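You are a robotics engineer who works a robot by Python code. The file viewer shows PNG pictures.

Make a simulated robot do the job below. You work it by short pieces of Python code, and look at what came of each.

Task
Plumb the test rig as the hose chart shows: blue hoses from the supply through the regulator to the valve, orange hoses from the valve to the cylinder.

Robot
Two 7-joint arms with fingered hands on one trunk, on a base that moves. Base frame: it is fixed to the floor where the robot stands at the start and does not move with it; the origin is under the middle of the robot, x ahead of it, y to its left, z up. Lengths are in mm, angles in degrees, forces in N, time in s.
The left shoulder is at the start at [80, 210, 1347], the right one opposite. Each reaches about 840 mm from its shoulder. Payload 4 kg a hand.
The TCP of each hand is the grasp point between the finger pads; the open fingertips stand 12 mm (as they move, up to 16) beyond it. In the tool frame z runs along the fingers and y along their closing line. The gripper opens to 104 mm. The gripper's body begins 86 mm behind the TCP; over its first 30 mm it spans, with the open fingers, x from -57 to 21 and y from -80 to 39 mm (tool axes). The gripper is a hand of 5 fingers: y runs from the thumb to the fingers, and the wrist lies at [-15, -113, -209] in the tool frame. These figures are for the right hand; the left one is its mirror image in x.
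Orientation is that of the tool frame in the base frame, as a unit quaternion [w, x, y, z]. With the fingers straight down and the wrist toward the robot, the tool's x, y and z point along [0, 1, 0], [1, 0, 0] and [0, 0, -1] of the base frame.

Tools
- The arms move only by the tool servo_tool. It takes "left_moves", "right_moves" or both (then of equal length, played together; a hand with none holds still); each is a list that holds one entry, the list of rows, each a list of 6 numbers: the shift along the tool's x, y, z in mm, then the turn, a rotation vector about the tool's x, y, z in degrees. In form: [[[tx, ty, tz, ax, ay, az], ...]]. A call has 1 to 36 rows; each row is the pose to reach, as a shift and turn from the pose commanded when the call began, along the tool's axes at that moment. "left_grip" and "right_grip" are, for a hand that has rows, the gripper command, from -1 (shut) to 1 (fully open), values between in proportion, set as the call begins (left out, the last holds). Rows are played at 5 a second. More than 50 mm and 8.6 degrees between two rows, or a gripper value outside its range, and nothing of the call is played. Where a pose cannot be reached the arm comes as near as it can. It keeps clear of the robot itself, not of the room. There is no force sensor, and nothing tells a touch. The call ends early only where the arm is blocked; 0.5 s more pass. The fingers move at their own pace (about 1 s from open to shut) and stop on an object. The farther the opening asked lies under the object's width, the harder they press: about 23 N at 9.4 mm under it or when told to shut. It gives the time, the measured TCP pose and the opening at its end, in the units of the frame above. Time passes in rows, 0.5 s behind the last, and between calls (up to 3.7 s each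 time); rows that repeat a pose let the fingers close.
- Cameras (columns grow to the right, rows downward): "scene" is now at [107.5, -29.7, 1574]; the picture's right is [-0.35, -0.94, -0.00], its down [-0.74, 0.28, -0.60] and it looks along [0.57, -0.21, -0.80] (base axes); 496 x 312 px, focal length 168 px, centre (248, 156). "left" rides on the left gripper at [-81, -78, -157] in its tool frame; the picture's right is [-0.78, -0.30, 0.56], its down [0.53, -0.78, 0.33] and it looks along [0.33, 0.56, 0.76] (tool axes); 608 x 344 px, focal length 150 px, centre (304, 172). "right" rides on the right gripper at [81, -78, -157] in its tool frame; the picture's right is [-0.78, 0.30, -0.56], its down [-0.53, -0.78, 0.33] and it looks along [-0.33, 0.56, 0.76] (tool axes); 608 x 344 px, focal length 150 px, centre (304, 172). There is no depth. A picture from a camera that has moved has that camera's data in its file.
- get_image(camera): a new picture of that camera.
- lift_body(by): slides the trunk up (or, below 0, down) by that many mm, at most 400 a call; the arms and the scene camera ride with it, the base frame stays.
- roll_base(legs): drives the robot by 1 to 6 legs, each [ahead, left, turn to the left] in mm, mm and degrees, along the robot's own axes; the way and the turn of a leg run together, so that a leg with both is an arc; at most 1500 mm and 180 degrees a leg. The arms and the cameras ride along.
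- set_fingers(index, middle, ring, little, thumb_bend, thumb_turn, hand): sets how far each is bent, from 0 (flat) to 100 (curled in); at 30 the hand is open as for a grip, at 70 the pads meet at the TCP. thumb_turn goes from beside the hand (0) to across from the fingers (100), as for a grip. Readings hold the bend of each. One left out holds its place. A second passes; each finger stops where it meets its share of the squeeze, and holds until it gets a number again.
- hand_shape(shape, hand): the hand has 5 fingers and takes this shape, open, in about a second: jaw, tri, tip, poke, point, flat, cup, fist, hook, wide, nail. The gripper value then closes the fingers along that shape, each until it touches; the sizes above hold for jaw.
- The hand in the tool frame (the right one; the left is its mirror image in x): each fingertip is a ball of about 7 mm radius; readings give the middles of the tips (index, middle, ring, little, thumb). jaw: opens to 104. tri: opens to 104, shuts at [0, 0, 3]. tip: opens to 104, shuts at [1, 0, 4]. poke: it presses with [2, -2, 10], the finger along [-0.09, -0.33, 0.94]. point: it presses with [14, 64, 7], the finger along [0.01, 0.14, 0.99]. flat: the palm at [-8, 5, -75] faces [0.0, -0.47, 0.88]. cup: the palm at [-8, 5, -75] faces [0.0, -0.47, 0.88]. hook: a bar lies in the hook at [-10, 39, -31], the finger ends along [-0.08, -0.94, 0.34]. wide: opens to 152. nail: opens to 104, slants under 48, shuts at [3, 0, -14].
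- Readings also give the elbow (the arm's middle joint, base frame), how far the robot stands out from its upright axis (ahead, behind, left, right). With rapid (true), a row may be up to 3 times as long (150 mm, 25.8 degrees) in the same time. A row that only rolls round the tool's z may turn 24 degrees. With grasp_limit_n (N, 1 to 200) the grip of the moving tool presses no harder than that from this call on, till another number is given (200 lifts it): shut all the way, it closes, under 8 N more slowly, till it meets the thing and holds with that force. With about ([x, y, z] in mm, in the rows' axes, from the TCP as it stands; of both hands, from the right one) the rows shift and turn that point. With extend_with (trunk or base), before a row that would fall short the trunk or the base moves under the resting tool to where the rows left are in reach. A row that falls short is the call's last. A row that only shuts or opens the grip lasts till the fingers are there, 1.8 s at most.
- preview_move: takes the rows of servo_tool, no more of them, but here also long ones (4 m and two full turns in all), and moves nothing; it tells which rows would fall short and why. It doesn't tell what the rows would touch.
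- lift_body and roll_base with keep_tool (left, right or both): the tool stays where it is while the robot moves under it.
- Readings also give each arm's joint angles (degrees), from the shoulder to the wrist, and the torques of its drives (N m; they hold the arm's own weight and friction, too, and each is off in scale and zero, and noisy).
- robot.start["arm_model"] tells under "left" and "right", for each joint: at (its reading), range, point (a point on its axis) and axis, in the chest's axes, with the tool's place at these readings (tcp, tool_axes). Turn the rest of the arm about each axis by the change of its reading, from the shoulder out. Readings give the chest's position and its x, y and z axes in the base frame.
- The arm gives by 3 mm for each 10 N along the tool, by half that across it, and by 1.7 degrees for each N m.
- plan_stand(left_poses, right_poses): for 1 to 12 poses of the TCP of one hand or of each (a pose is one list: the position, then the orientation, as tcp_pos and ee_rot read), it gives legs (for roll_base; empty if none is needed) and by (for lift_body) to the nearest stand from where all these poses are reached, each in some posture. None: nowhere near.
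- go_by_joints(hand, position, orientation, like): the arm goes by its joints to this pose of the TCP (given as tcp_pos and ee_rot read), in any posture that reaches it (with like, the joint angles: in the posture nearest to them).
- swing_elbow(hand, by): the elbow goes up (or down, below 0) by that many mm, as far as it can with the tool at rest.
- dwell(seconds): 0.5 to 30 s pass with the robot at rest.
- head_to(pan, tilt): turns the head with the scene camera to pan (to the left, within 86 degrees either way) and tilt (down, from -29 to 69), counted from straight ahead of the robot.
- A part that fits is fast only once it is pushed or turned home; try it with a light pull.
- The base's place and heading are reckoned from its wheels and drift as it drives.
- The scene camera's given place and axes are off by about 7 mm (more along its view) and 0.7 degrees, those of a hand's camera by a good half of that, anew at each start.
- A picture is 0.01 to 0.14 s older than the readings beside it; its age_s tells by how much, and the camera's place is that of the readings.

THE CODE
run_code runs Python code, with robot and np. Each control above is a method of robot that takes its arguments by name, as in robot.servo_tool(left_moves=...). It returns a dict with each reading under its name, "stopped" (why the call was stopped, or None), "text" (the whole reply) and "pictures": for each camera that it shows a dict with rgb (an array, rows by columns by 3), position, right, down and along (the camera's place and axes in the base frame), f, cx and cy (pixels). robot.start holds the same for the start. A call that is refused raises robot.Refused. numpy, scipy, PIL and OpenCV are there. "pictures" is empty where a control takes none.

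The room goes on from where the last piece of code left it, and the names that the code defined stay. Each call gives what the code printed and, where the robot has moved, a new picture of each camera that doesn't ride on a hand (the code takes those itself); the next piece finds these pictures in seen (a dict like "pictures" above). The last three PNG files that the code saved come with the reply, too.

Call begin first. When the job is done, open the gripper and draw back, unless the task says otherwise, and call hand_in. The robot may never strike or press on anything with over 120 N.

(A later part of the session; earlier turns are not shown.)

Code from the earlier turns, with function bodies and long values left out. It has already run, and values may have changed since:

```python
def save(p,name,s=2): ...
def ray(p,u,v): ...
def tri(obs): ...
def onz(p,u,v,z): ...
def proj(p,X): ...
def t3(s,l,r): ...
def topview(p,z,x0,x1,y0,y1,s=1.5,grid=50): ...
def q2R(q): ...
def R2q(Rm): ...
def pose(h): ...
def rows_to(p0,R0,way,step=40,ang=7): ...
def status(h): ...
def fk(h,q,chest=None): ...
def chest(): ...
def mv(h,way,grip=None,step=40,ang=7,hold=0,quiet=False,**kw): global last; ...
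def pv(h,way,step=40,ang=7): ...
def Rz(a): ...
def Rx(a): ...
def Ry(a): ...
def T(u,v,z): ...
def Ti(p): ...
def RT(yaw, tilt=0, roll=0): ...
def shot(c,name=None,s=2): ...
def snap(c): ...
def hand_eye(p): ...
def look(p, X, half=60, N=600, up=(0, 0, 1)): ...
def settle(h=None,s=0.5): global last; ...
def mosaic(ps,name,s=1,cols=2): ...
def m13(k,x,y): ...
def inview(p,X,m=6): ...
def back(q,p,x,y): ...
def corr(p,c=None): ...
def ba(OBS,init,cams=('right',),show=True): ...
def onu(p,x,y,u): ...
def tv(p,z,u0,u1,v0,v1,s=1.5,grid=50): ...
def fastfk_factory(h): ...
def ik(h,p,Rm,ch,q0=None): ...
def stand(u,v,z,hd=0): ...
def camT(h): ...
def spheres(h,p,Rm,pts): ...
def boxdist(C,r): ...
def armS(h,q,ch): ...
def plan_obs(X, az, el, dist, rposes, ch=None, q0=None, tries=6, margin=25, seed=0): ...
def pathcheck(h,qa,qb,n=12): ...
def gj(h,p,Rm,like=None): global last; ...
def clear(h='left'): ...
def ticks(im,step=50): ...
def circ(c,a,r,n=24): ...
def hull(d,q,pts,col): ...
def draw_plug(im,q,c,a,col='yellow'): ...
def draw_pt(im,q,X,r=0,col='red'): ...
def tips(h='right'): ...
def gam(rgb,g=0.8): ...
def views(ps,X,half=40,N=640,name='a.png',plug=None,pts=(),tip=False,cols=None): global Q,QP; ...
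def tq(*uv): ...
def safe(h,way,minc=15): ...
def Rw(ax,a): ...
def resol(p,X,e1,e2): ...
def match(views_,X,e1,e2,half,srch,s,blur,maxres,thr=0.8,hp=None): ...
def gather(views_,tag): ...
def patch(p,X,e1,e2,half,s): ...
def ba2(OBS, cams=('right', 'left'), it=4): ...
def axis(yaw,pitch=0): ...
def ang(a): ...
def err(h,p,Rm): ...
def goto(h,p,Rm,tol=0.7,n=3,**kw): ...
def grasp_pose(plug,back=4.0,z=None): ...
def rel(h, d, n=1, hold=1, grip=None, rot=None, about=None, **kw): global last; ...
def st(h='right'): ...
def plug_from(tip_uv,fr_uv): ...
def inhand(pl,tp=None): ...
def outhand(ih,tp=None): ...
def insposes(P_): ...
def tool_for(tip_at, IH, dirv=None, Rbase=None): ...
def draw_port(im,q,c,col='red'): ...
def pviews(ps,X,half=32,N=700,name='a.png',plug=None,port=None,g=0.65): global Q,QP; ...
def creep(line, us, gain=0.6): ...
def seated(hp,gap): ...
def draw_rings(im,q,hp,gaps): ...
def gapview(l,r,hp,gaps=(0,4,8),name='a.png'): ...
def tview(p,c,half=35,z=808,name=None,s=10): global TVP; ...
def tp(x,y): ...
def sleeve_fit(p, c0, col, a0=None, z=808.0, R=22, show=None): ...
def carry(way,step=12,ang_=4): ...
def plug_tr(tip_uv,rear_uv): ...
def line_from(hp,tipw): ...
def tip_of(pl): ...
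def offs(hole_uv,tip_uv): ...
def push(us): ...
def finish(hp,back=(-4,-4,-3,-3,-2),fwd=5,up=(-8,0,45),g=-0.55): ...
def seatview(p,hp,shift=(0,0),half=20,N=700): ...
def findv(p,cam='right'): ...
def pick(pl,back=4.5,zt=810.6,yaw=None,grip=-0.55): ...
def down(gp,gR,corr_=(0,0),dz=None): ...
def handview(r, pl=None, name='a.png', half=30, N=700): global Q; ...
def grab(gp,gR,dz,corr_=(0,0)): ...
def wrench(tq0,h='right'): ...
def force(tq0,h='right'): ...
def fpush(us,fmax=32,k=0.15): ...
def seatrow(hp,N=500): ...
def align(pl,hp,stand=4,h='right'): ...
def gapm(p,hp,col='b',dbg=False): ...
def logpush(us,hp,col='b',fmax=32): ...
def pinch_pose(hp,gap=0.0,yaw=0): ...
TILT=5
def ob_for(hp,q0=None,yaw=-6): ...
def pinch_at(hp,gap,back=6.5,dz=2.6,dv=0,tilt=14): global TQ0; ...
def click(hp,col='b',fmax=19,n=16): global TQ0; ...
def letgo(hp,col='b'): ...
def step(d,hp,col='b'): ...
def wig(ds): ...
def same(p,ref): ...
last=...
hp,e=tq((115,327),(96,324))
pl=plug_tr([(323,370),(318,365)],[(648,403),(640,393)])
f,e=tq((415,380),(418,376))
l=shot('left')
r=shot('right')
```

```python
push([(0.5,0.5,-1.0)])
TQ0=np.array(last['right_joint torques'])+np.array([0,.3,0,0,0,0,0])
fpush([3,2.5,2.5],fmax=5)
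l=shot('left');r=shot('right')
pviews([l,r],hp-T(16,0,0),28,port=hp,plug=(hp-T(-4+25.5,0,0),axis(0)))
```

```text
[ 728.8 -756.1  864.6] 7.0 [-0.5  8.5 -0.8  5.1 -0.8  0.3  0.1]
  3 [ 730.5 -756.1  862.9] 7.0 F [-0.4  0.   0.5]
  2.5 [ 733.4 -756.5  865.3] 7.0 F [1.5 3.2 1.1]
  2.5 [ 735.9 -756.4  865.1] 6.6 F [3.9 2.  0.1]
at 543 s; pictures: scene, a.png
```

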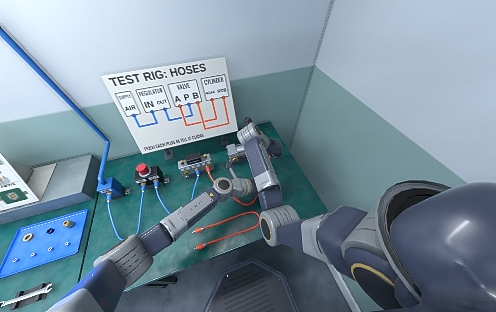

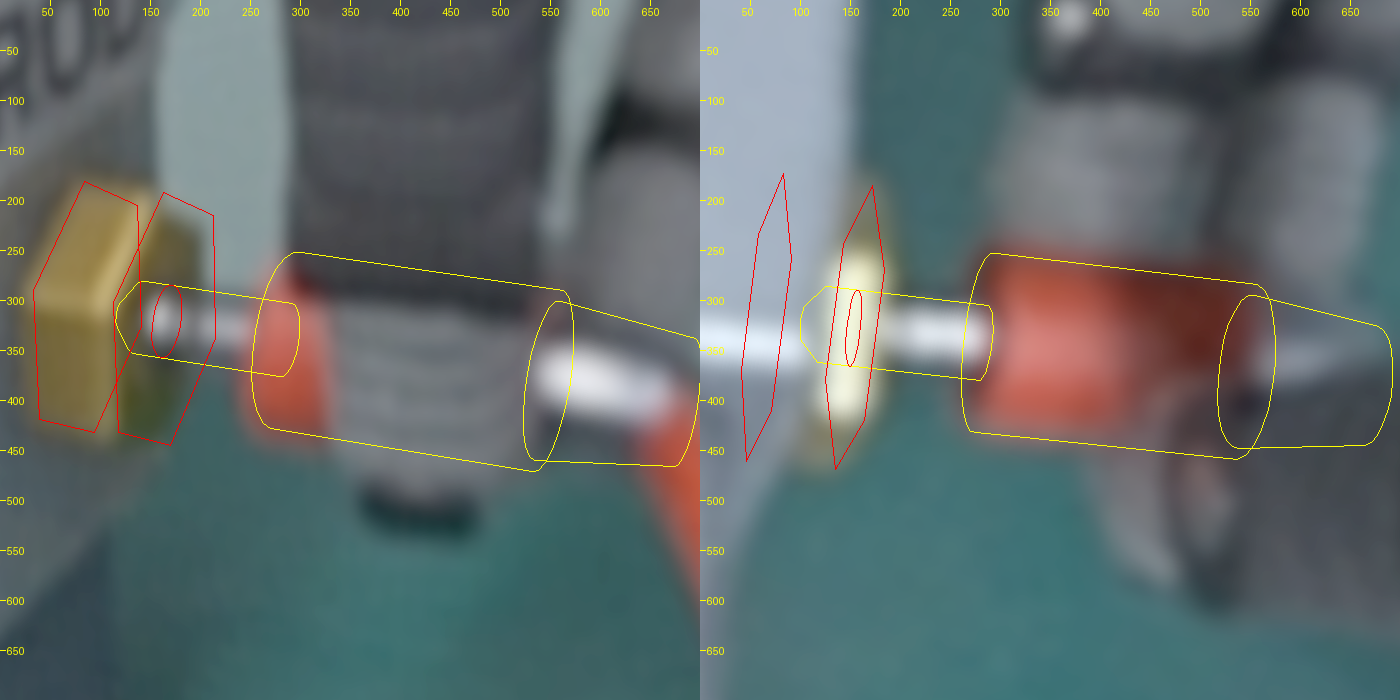

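```python
fpush([2.5,2,2,2,1.5,1.5],fmax=8.5)
l=shot('left');r=shot('right')
pviews([l,r],hp-T(16,0,0),28,port=hp,plug=(hp-T(4+11,0,0),axis(0)))
```

```text
2.5 [ 737.2 -756.8  864.5] 6.6 F [3.5 2.  0.2]
  2 [ 738.2 -756.8  865.6] 6.6 F [ 6.3  0.4 -0.9]
  2 [ 738.6 -757.6  864.7] 7.1 F [ 9.3  0.  -1.1]
force limit
at 544 s; pictures: scene, a.png
```

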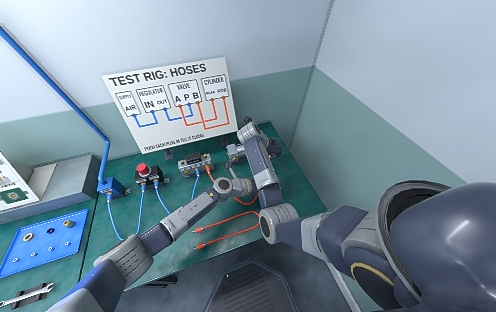

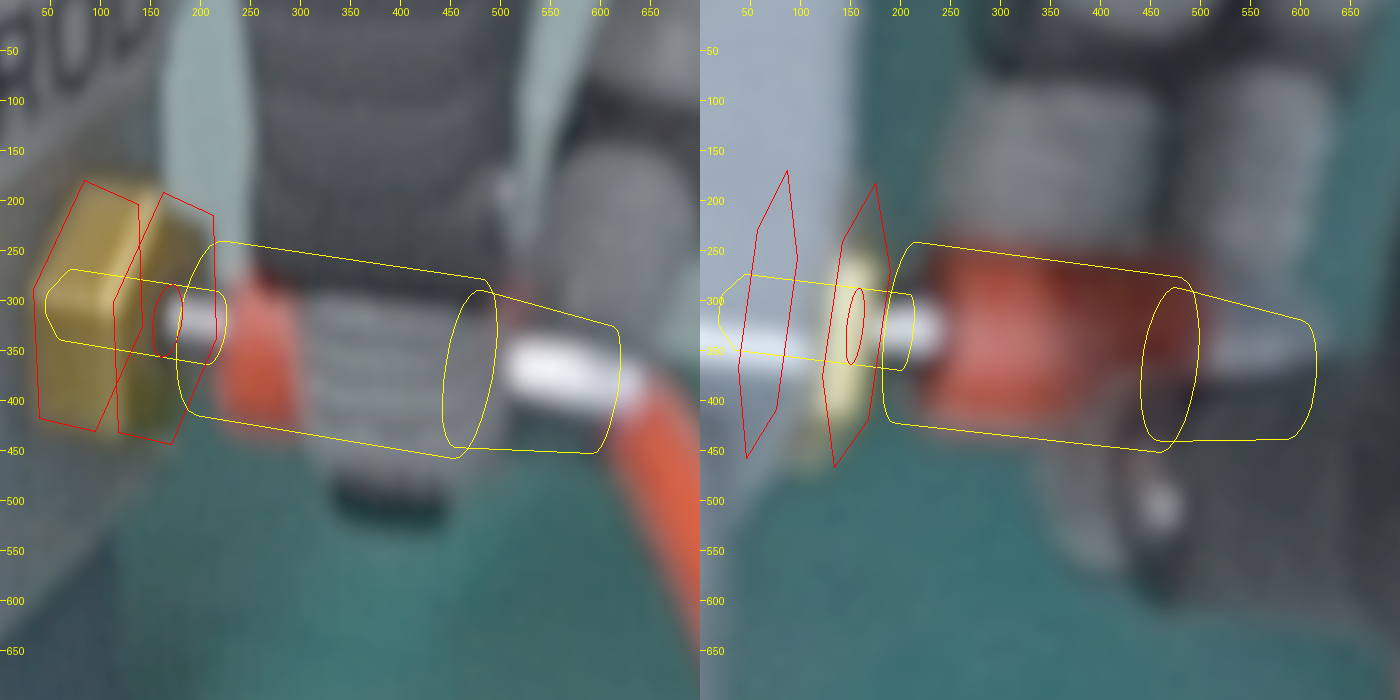

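```python
l0=l
wig([(0,1.5,-0.3),(0.7,1.2,0),(0.3,-1.5,0),(0.3,-2,0),(0.5,-1,0),(0.5,2.5,0),(0.5,1.5,0)])
l=shot('left');r=shot('right')
pviews([l,r],hp-T(16,0,0),28,port=hp,plug=(hp-T(4+11,0,0),axis(0)))
```

```text
(0, 1.5, -0.3) [ 738.6 -757.3  864.6] [ 8.8  1.7 -0.8] 7.2
(0.7, 1.2, 0) [ 740.8 -755.8  864.4] [ 9.2  2.9 -0.9] 7.2
(0.3, -1.5, 0) [ 740.1 -756.3  864.3] [11.8  1.4 -0.8] 7.2
(0.3, -2, 0) [ 740.4 -758.4  863.9] [11.7 -0.3 -0.7] 7.2
(0.5, -1, 0) [ 740.5 -758.8  863.8] [12.3 -1.3 -1.5] 7.1
(0.5, 2.5, 0) [ 741.1 -756.4  865.9] [11.4  2.1 -0.9] 7.1
(0.5, 1.5, 0) [ 741.3 -756.3  865.7] [12.4  2.5 -2.5] 7.1
at 547 s; pictures: scene, a.png
```

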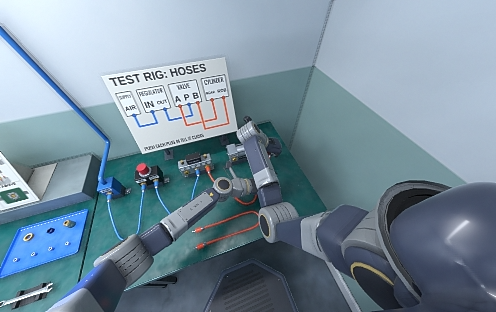

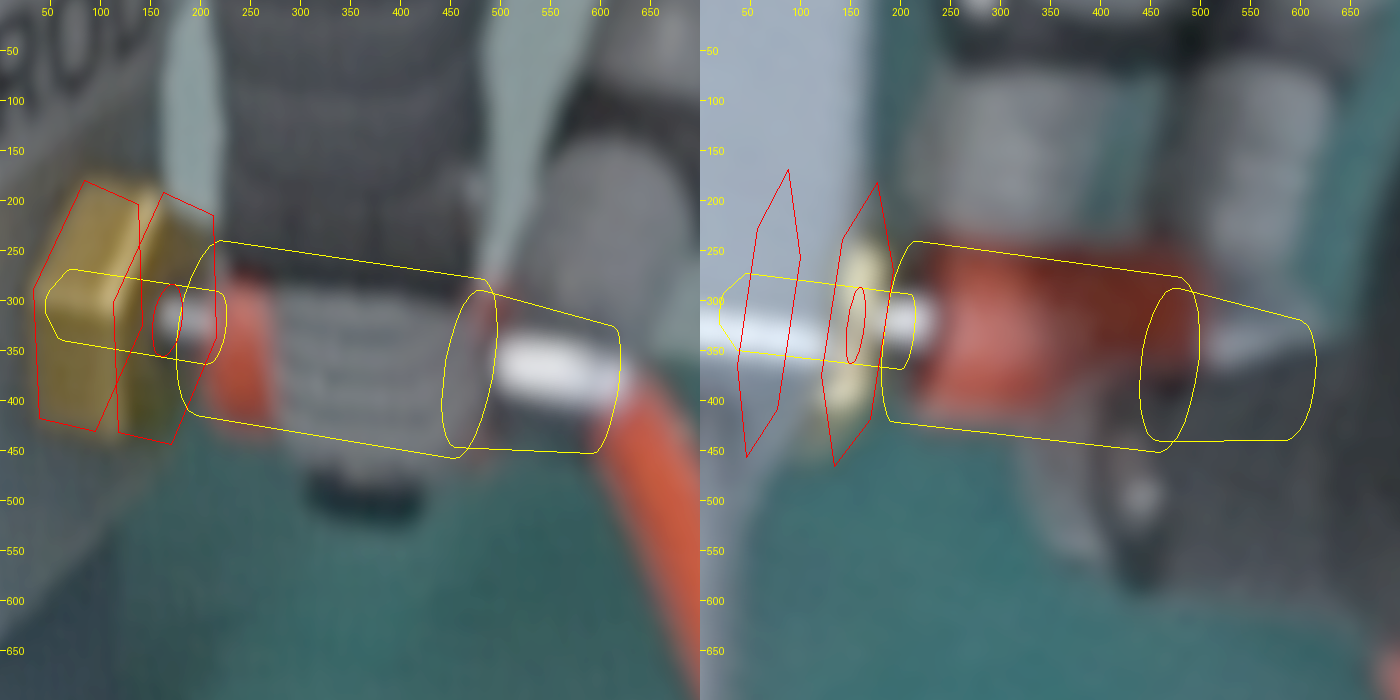

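```python
wig([(0,1.5,0.3),(0,1.5,0.3)])
l=shot('left');r=shot('right')
pviews([l,r],hp-T(16,0,0),28,port=hp,plug=(hp-T(4+11,0,0),axis(0)))
```

```text
(0, 1.5, 0.3) [ 742.3 -754.9  865.1] [10.3  3.8 -1.9] 7.2
(0, 1.5, 0.3) [ 741.5 -754.3  865.3] [10.1  4.2 -1.4] 7.1
at 549 s; pictures: scene, a.png
```

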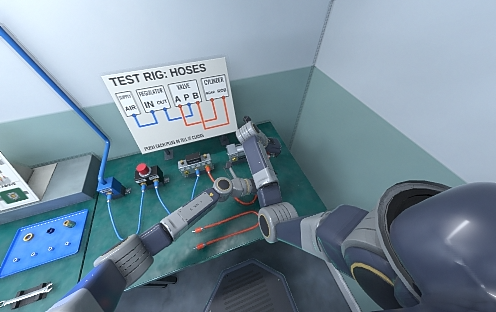

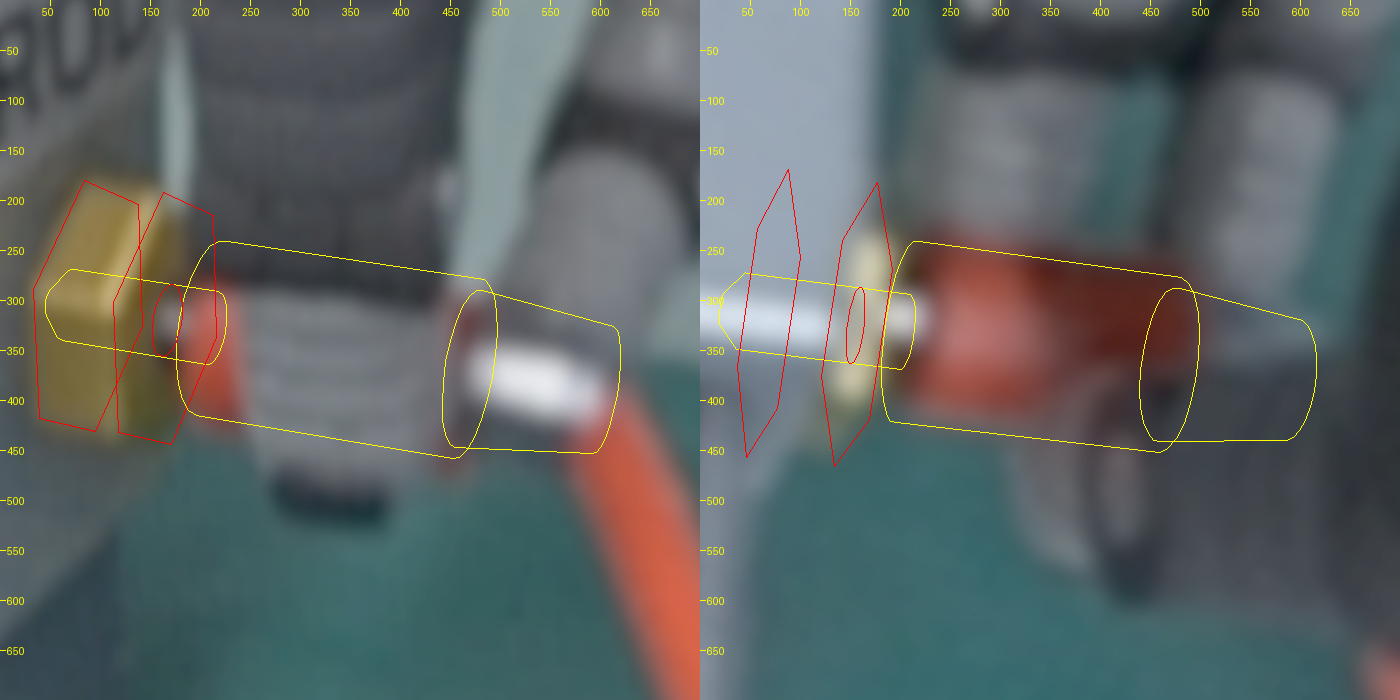

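```python
F=force(TQ0);rel('right',(-(F[0]-1)/1.7,-2,0.5),hold=0);print(force(TQ0))
rel('right',(0,0,0),hold=2,grip=-0.6);st()
rel('right',(-4,0,30),n=3);rel('right',(-20,0,18),n=2);settle();st();clear()
l=shot('left');r=shot('right')
gapview(l,r,hp);print(gapm(r,hp,'o'))
```

```text
[ 2.5  2.6 -0.6]
right t 551.0 [ 740.9 -754.7  863.5] x-axis (-0.4, 8.1) open 22.9 tips [[9.0, 16.6, 3.6], [-8.8, 17.6, 4.4], [1.0, -19.4, 3.4]] tq [0.1, 9.17, -0.88, 5.13, -0.77, 0.22, 0.03]
right t 553.7 [ 718.5 -753.6  912.4] x-axis (-0.4, 8.1) open 22.9 tips [[9.0, 16.6, 3.6], [-8.8, 17.6, 4.4], [1.0, -19.4, 3.4]] tq [0.05, 8.78, -0.86, 4.77, -0.75, 0.33, 0.02]
[(23, 49)]
4.01
at 554 s; pictures: scene, a.png
```

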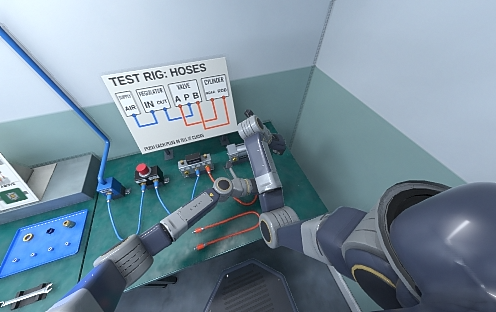

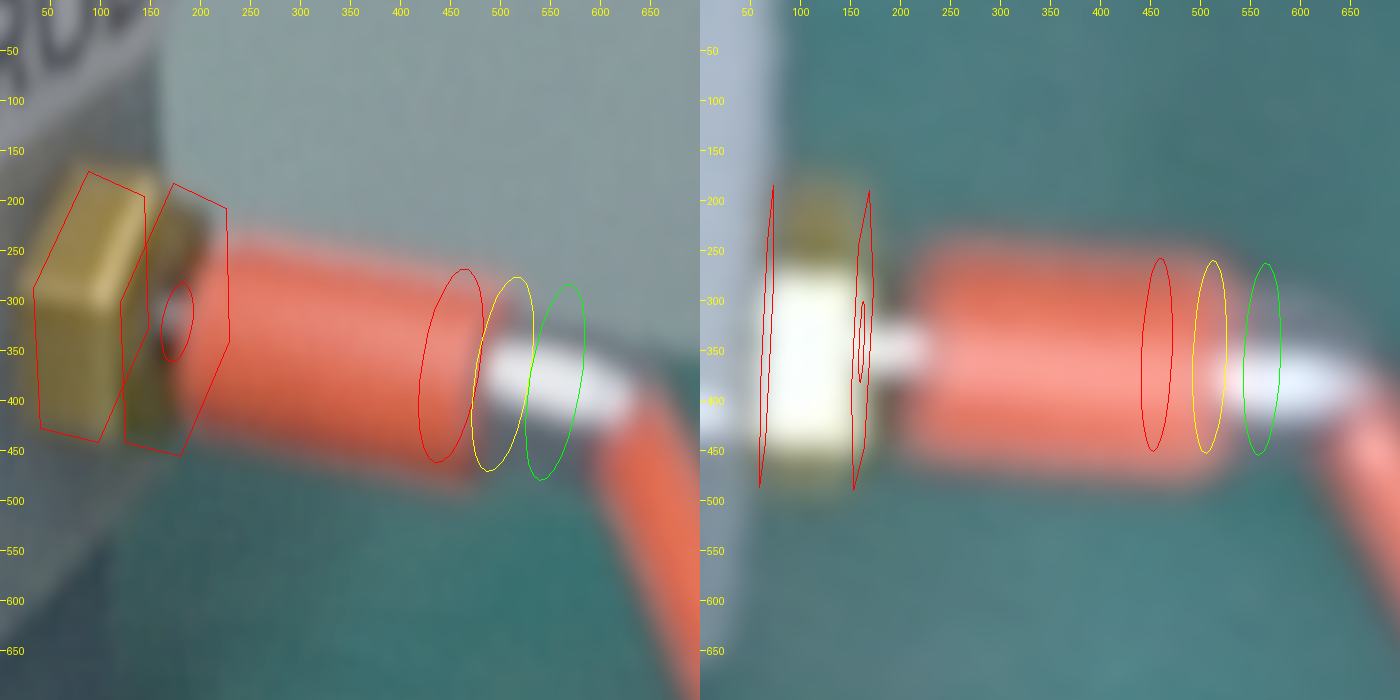

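```python
hpR=hp.copy()
rel('right',(-4,0,18),n=2)
last=robot.hand_shape(shape='tip',hand='right')
rel('right',(0,0,0),hold=2,grip=-0.58)
l,r=pinch_at(hpR,4.0,back=8.0,dz=3.2);st();clear()
```

```text
right at [ 729.1 -755.1  865.7] err [1.1 0.6 2. ] [ 0.1 -0.3 -0.2] it 2 open 21.4
right t 561.8 [ 729.1 -755.1  865.7] x-axis (-0.3, 14.3) open 21.4 tips [[0.0, 17.4, 4.6], [-9.0, -2.7, -47.0], [-0.1, -19.2, 2.4]] tq [0.07, 8.07, -0.7, 5.26, -0.75, 0.3, 0.0]
[(24, 29)]
at 562 s; pictures: scene, a.png
```

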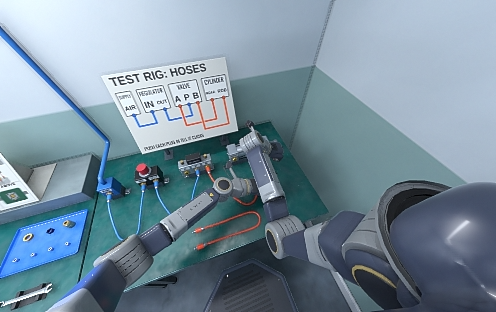

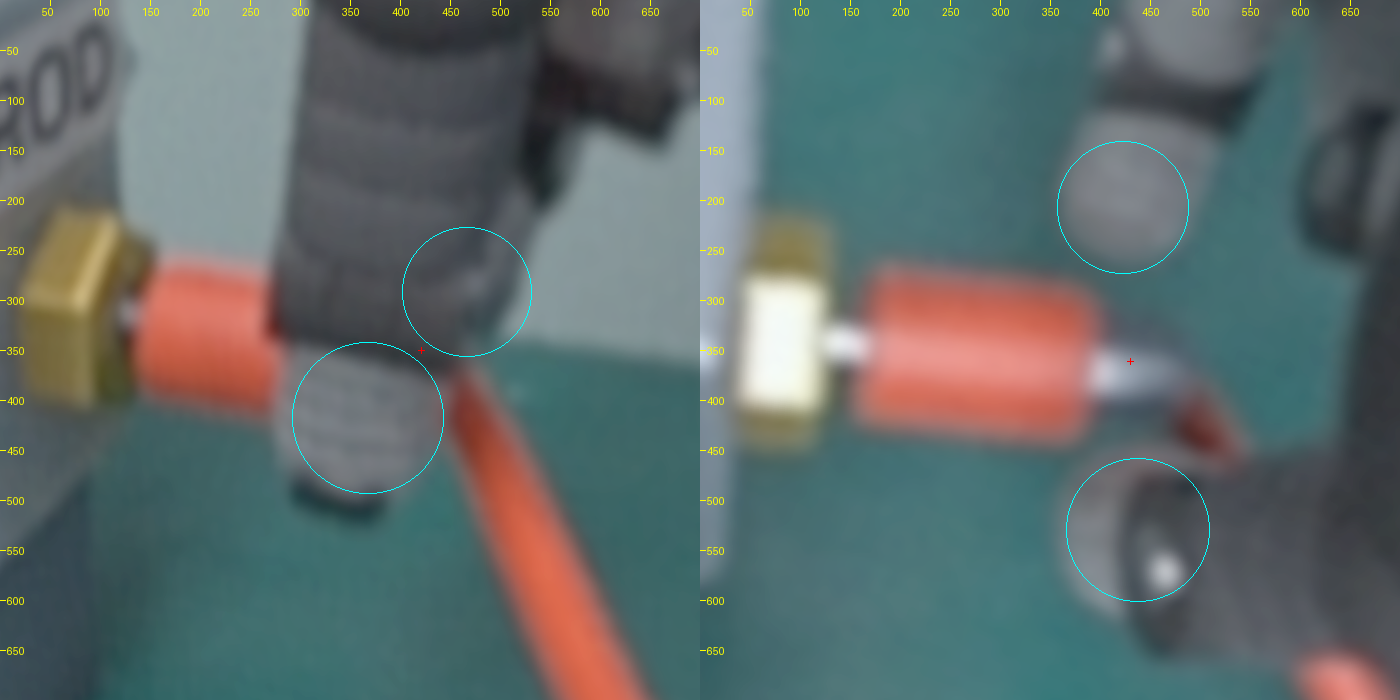

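```python
rel('right',(-2.0,0.3,-0.3));click(hpR,'o',fmax=18)
```

```text
right t 564.0 [ 726.9 -754.9  864.9] x-axis (-0.3, 14.4) open 1.9 tips [[0.9, 8.6, 4.6], [-8.7, -3.4, -53.2], [1.2, -11.6, 2.8]] tq [0.05, 7.33, -0.58, 4.6, -0.53, 0.17, -0.04]
[ 0.4 -0.5 -2.7]
  2 [ 727.2 -754.8  864.7] F [ 2.4 -0.2 -3.2] gap 3.88
  2 [ 727.7 -756.2  864.2] F [ 4.7 -0.8 -2.5] gap 3.96
  1.5 [ 729.2 -755.4  863.7] F [ 8.5 -1.7 -3.7] gap 4.11
  1.5 [ 729.  -756.3  864.4] F [10.5 -1.7 -4.7] gap 3.9
  1.5 [ 730.1 -756.   866.4] F [ 9.7  0.3 -4.3] gap 3.4
  1.5 [ 730.9 -756.5  867.9] F [12.2 -1.  -5.9] gap 2.97
  1.5 [ 731.4 -756.5  868.2] F [13.1 -0.9 -5.2] gap 2.44
  1.5 [ 735.8 -757.2  868.1] F [10.1  0.4 -5.7] gap 0.53
  1.5 [ 737.1 -757.1  869.2] F [12.3 -0.1 -6.1] gap 0.48
  1.5 [ 737.4 -756.9  869.3] F [14.1 -0.8 -6.7] gap 0.11
  1.5 [ 738.1 -755.3  869.5] F [14.1  0.1 -5.6] gap -0.24
  1.5 [ 738.1 -756.2  870. ] F [16.5 -0.6 -7.5] gap -0.9
  1.5 [ 747.4 -757.3  872.9] F [ 6.9  0.8 -7.7] gap -0.47
  1.5 [ 747.9 -755.1  872.9] F [ 6.   0.5 -7.1] gap -3.42
  1.5 [ 749.2 -755.8  873.2] F [ 3.6  1.1 -4.8] gap -5.95
  1.5 [ 751.5 -754.7  873.6] F [ 5.2 -0.  -6.3] gap -7.21
  1.5 [ 751.9 -755.7  873.6] F [ 3.2  0.6 -4.3] gap -2.66
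  1.5 [ 754.1 -755.9  874. ] F [ 3.9  0.6 -4.1] gap -0.85
at 574 s; pictures: scene, b.png
```

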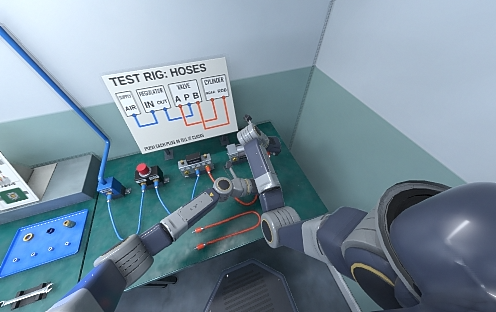

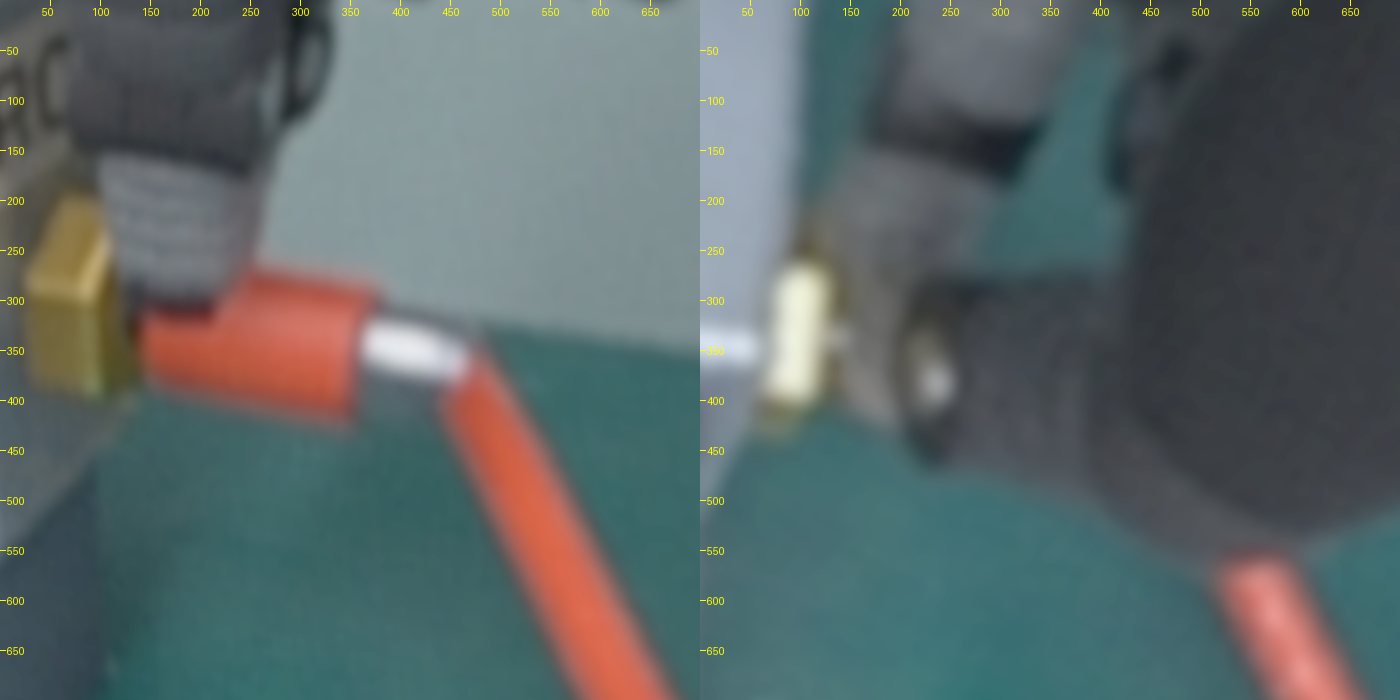

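```python
rel('right',(-2,0,12),n=2,hold=0);rel('right',(-8,0,15),n=2,grip=-0.58);rel('right',(-15,0,5),n=2);settle()
r=shot('right');print(gapm(r,hpR,'o'))
l,r=pinch_at(hpR,4.0,back=9.5,dz=0.8);st()
```

```text
4.25
right at [ 726.4 -754.7  860.6] err [-0.   1.  -0.7] [ 0.2 -0.3 -0.2] it 1 open 23.0
right t 580.8 [ 726.4 -754.7  860.6] x-axis (-0.3, 14.3) open 23.0 tips [[0.5, 17.6, 4.2], [-8.0, -4.4, -47.2], [-0.1, -18.8, 3.0]] tq [0.1, 7.92, -0.75, 5.38, -0.78, 0.32, -0.01]
at 581 s; pictures: scene, a.png
```

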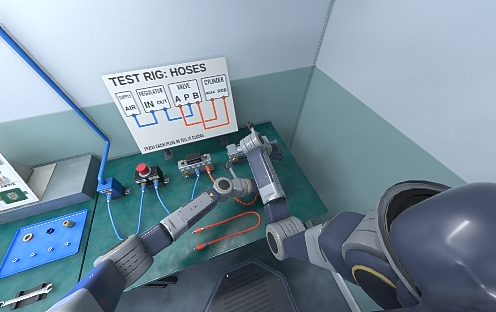

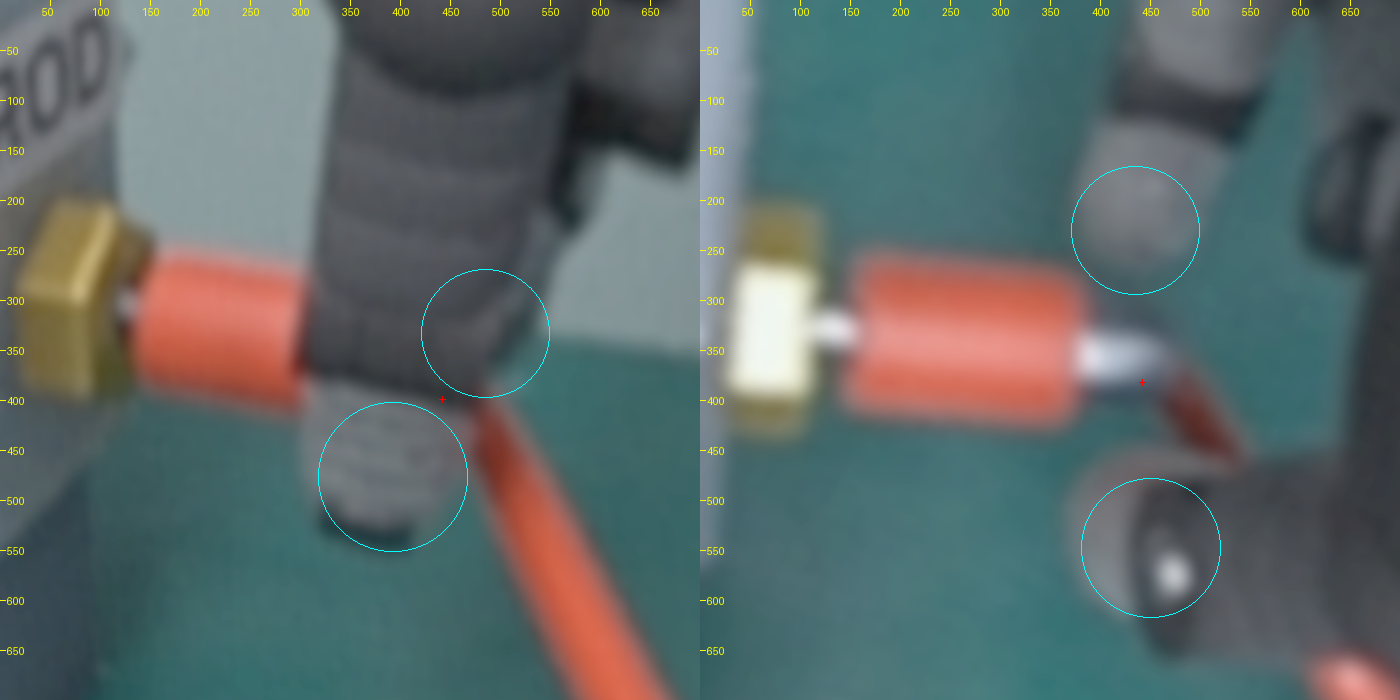

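```python
def click2(hp,col='o',fmax=19,n=14,left=3.0):
    global TQ0
    TQ0=np.array(last['right_joint torques'])+np.array([0.1,0.5,0,0.2,0,0,0])
    rel('right',(0,0,0),hold=3,grip=-0.97);st();F=force(TQ0);print(F)
    p0=Ti(pose('right')[0]);zs=[]
    for i in range(n):
        tgt=np.array([left*min(1,max(0,F[0])/16),-0.08*max(F[0],0)])
        lat=np.clip(0.3*(tgt-F[1:]),-0.8,0.8) if F[0]>3 else (0,0)
        F,g=step((2 if i<2 else 1.5,round(lat[0],1),round(lat[1],1)),hp,col);p=Ti(pose('right')[0]);zs.append(p[2]-p0[2])
        if F[0]>fmax or g<1 or last['stopped'] or abs(np.mean(zs[-2:]))>3.2 or p[0]-p0[0]>11: break
    l=shot('left');r=shot('right');pviews([l,r],hp-T(24,0,0),36)
rel('right',(-0.5,0,0.7));click2(hpR)
```

```text
right t 583.4 [ 726.2 -754.9  860.7] x-axis (-0.3, 14.3) open 4.9 tips [[1.1, 10.6, 4.1], [-8.0, -2.6, -55.7], [-0.4, -10.5, 3.5]] tq [-0.36, 8.3, -0.93, 5.48, -0.71, 0.55, 0.01]
[ 1.   0.1 -0.5]
  (2, 0, 0) [ 726.8 -755.3  862. ] F [ 3.8 -1.1 -1.3] gap 4.12
  (2, np.float64(0.6), np.float64(0.3)) [ 727.9 -755.7  860.2] F [ 6.8 -0.9 -1.8] gap 4.01
  (1.5, np.float64(0.7), np.float64(0.4)) [ 728.4 -756.   861.4] F [ 8.9  0.7 -1. ] gap 3.67
  (1.5, np.float64(0.3), np.float64(0.1)) [ 729.5 -756.7  862.7] F [11.1  0.6 -1.7] gap 3.7
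  (1.5, np.float64(0.4), np.float64(0.2)) [ 730.1 -756.4  862.5] F [11.6  0.7 -1.3] gap 3.82
  (1.5, np.float64(0.4), np.float64(0.1)) [ 730.8 -755.9  861.4] F [12.3  0.7 -1.2] gap 3.6
  (1.5, np.float64(0.5), np.float64(0.1)) [ 733.  -756.   861.1] F [13.6  1.7 -1.1] gap 3.03
  (1.5, np.float64(0.2), np.float64(0.0)) [ 733.4 -755.8  860.9] F [16.2  2.2 -1.5] gap 2.88
  (1.5, np.float64(0.2), np.float64(0.1)) [ 737.5 -755.5  860.9] F [14.3  2.1 -1.4] gap -0.47
at 588 s; pictures: scene, a.png
```

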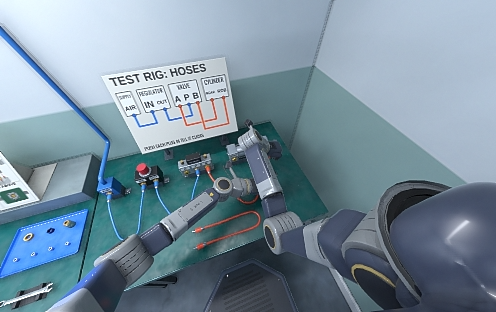

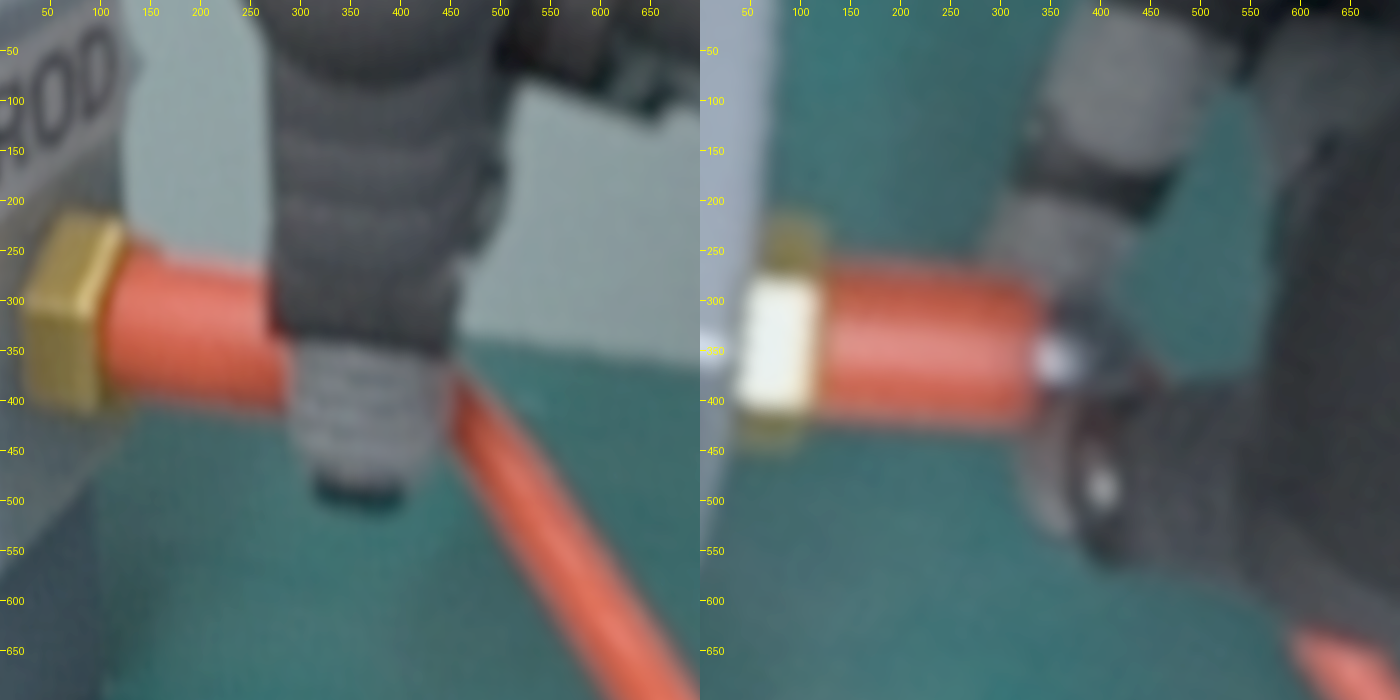

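```python
letgo(hpR,'o')
```

```text
-3.8440534791638847 [ 735.3 -755.9  862.1] F [ 7.2  3.1 -0.1] gap -0.38
  -3.8440534791638847 [ 734.4 -754.   862.2] F [-0.5  2.5  1.9] gap -0.37
  -3.8440534791638847 [ 732.1 -753.7  862.4] F [-5.7  2.   1. ] gap -0.2
  5.7703742681985135 [ 733.7 -755.   862.6] F [ 2.7  0.1 -0.5] gap -0.32
gap released -0.26
gap 0.12
at 593 s; pictures: scene, a.png
```

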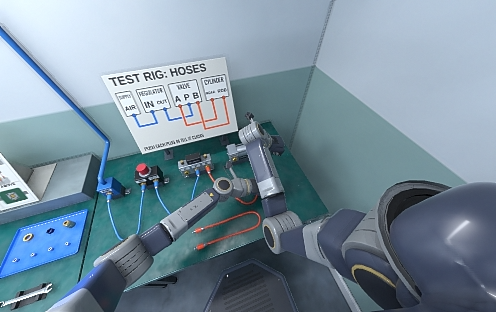

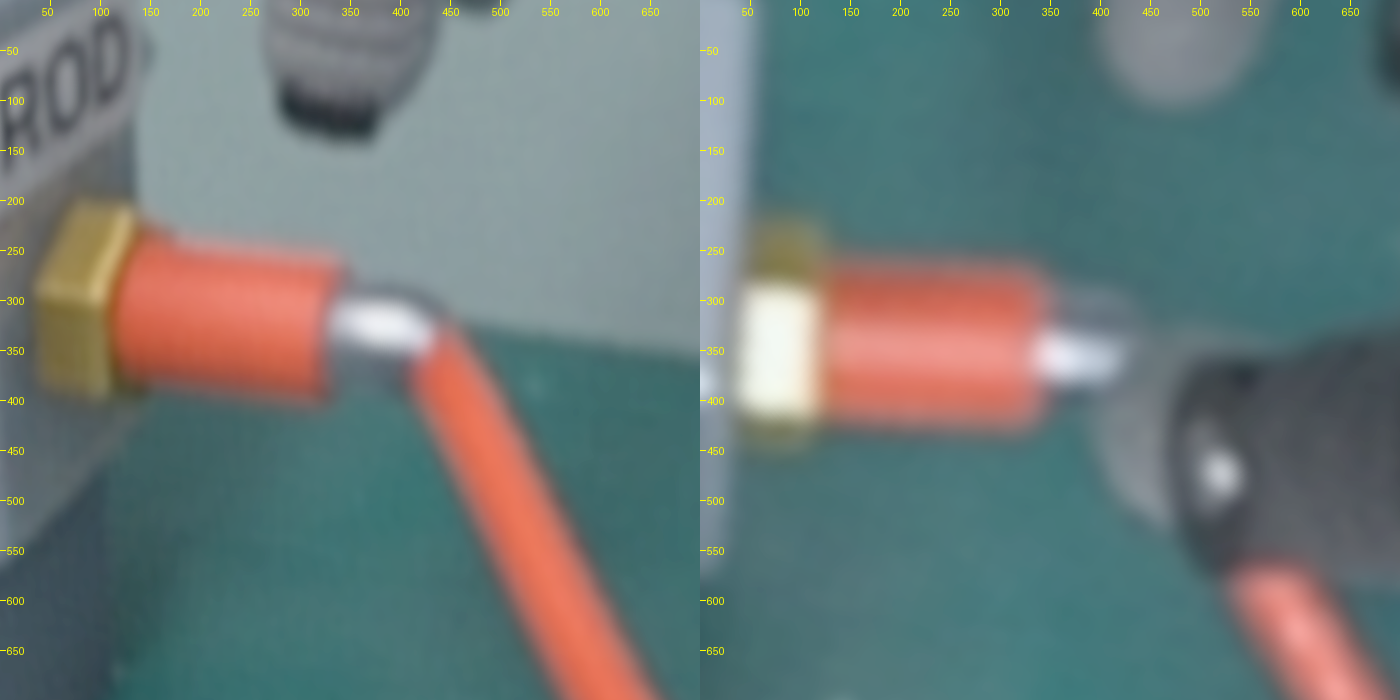

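```python
rel('right',(-15,0,40),n=2)
pl_,Rl=pose('left')
way=[(pl_+T(0,100,8),Rl),(pl_+T(0,220,25),Rl),(T(581,-348,1004),Rl)]
if safe('left',way): mv('left',way,step=35,quiet=True)
last=robot.hand_shape(shape='tri',hand='right')
mv('right',[(T(640,-740,960),RT(10,TILT))],grip=-0.55,step=30,quiet=True)
last=robot.roll_base(legs=[[0,340,0]]);print(last['stopped']);settle();st();status('right');status('left');print(Ti(chest()[0]),last['robot x, y, heading'])
s=shot('scene');tv(corr(s),808,420,860,-820,-150,1.7).save('b.png')
for p_,R_ in [(T(524,-384,808),RT(90,TILT)),(T(524,-384,860),RT(90,TILT)),(T(620,-420,880),RT(55,TILT)),(T(690,-520,880),RT(20,5)),(T(700,-596,865),RT(-3,5))]:
    q,e,_=ik('right',p_,R_,chest());print(q,e)
```

```text
safe? [26.1 69.2  0. ] rows 12 q [ 78.6  48.4 -96.7  86.2 -58.6  77.5 -94.6]
None
right t 603.7 [ 636.  -409.   963.2] x-axis (9.6, 5.2) open 23.8 tips [[8.1, 18.6, 4.0], [-9.6, 18.6, 3.2], [-0.1, -20.2, 2.7]] tq [0.12, 6.43, -0.52, 4.1, -0.64, 0.48, 0.01]
right t 603.7 tcp [ 686.7 -316.5  963.2] open 23.8 J [ -21.8   22.    18.   104.5  -46.1 -108.6   64.4] elb [384.0, -251.7, 980.9] stop None
left t 603.7 tcp [ 578.5   67.7 1002.3] open 96.2 J [ 78.6  47.2 -95.5  86.2 -60.   78.4 -94. ] elb [245.0, 338.0, 1064.9] stop None
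[ 184.8 -130.1 1267.4] [200.6, -105.8, 7.9]
[  5.3 -23.3  14.5 111.7  24.2 -56.  -23.1] 0.00412977079712552
[  7.1 -21.3  14.8 120.7  22.8 -66.8 -20.6] 0.003705104984307268
[  2.5  -1.1   7.  110.6 -11.4 -74.   26.6] 0.0023659922041367755
[  3.5  21.2  12.8  86.2 -31.1 -80.3  53. ] 0.00299531860324277
[ 11.5  32.5  12.   67.3 -39.6 -82.   71.4] 0.004121679344726759
at 604 s; pictures: scene, b.png
```

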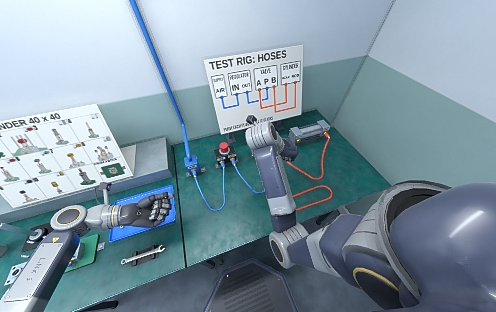

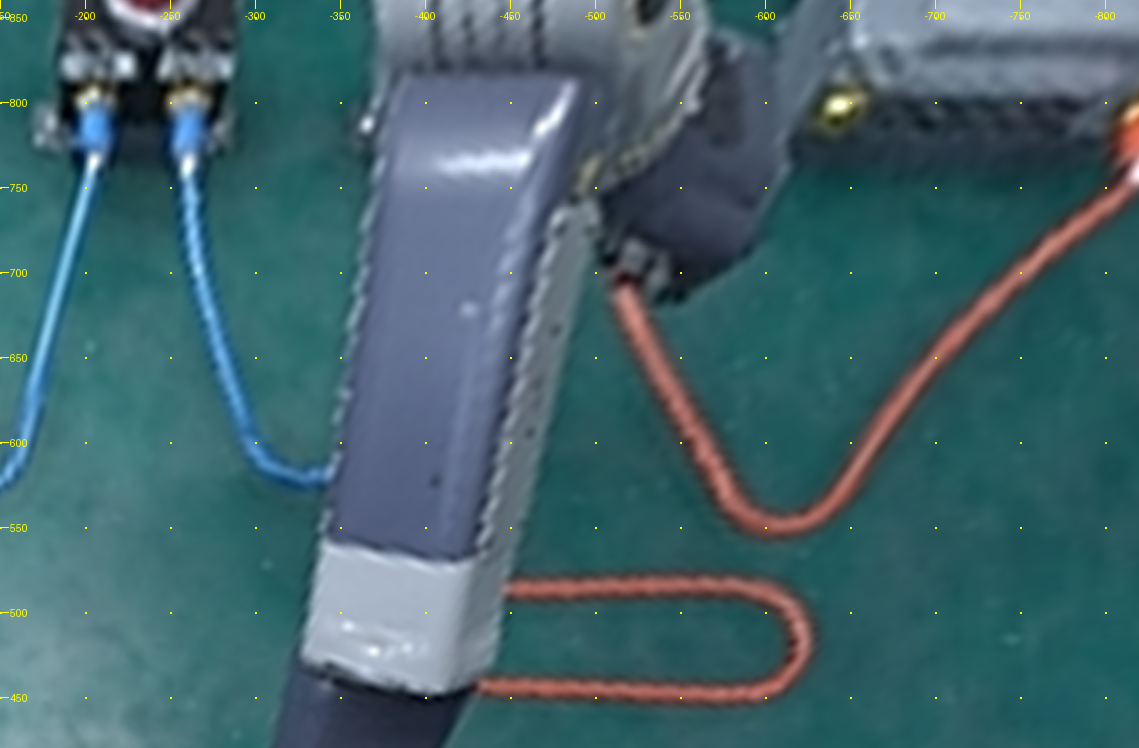

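```python
way=[(T(600,-410,930),RT(50,TILT)),(T(527,-402,875),RT(90,TILT))]
print(safe('right',way))
mv('right',way,step=30,quiet=True);settle();st();status('right')
r=shot('right');tv(corr(r),808,420,640,-520,-280,4).save('b.png')
```

```text
safe? [ 17.  268.8   0. ] rows 12 q [-13.5 -21.5  34.7 121.4  27.3 -68.8 -16. ]
True
right t 607.7 [ 527.6 -399.3  873.5] x-axis (89.8, 4.9) open 23.8 tips [[8.1, 18.6, 4.0], [-9.6, 18.6, 3.2], [-0.1, -20.2, 2.7]] tq [0.01, 0.53, 0.67, 5.63, 0.3, 0.75, 0.02]
right t 607.7 tcp [ 578.  -322.   873.5] open 23.8 J [-12.  -21.9  32.6 122.   26.4 -68.5 -15.5] elb [184.8, -332.3, 992.4] stop None
at 608 s; pictures: scene, b.png
```

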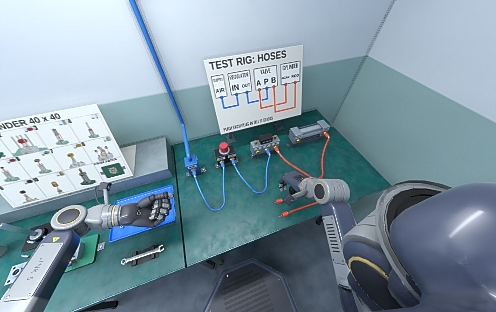

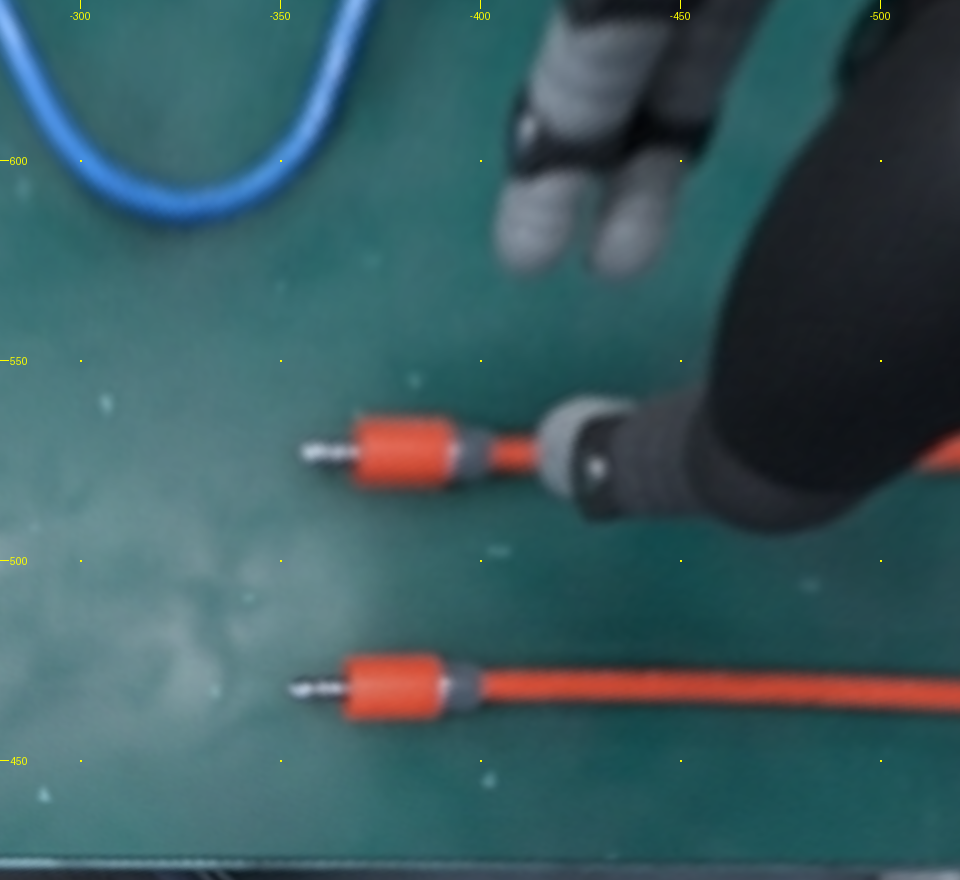

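```python
pl=sleeve_fit(r,T(527,-381,808),'o',90)
gp,gR=pick(pl,back=3.5);r=shot('right')
handview(r,pl);print(inhand(pl));st()
```

```text
plug [ 526.5 -380.5  808. ] yaw 89.4
   (array([-0.4, -0.5,  7.5]), array([ 0.4,  0.1, -0.1])) [ 0.4 -0.2  0.6  6.4  0.2  0.8  0.1]
   (array([-0.5, -0.4,  5.7]), array([ 0.4,  0.1, -0.1])) [ 0.1 -0.2  0.5  5.8  0.2  0.8  0.1]
(array([3.1, 0.5, 8.6]), array([ 1. , -0. ,  0.1]))
right t 610.9 [ 526.  -384.4  816.3] x-axis (89.3, 5.4) open 23.8 tips [[8.1, 18.6, 4.0], [-9.6, 18.6, 3.2], [-0.1, -20.2, 2.7]] tq [0.09, -0.25, 0.48, 5.79, 0.18, 0.83, 0.05]
at 611 s; pictures: scene, a.png
```

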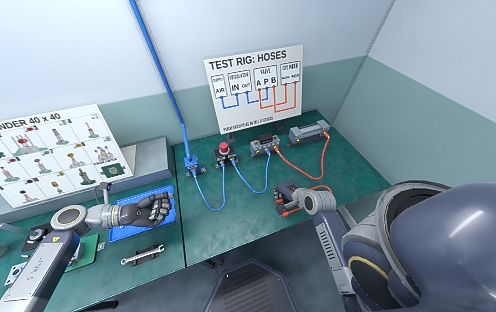

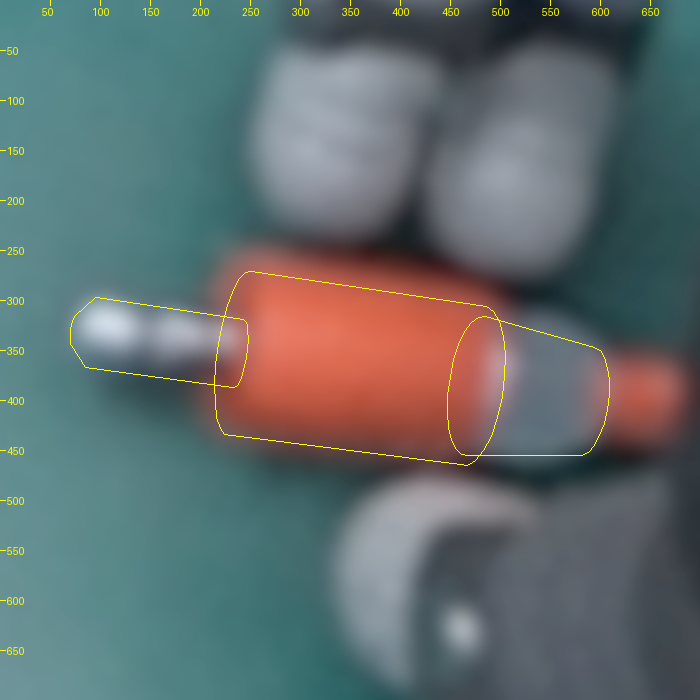

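```python
r=grab(gp,gR,7.6,(0.8,0))
```

```text
[-0.8  0.3  2.2] [-0.1  0.1  0.6  6.   0.3  0.8  0. ]
   [0.4 0.2 0.5] [ 0.3 -1.7  0.3  3.2 -0.1 -0.   0. ]
right t 613.2 [ 529.1 -384.7  811.5] x-axis (89.3, 5.2) open 11.4 tips [[8.3, 10.3, 4.3], [-9.3, 8.9, 3.8], [-0.3, -16.6, 2.6]] tq [0.13, -2.5, 0.31, 2.9, -0.12, -0.64, -0.02]
right t 614.4 [ 527.4 -384.   821.3] x-axis (89.3, 5.3) open 6.5 tips [[9.2, 7.3, 3.5], [-8.1, 10.4, 4.1], [-0.4, -14.5, 2.6]] tq [-0.01, 0.61, 0.67, 5.87, 0.27, 0.79, -0.01]
right t 616.4 [ 527.4 -383.9  821.2] x-axis (89.3, 5.3) open 6.5 tips [[8.0, 9.0, 4.2], [-8.1, 10.4, 4.1], [-0.4, -14.5, 2.6]] tq [0.02, 0.25, 0.67, 6.09, 0.26, 0.79, 0.02]
at 616 s; pictures: scene, a.png
```

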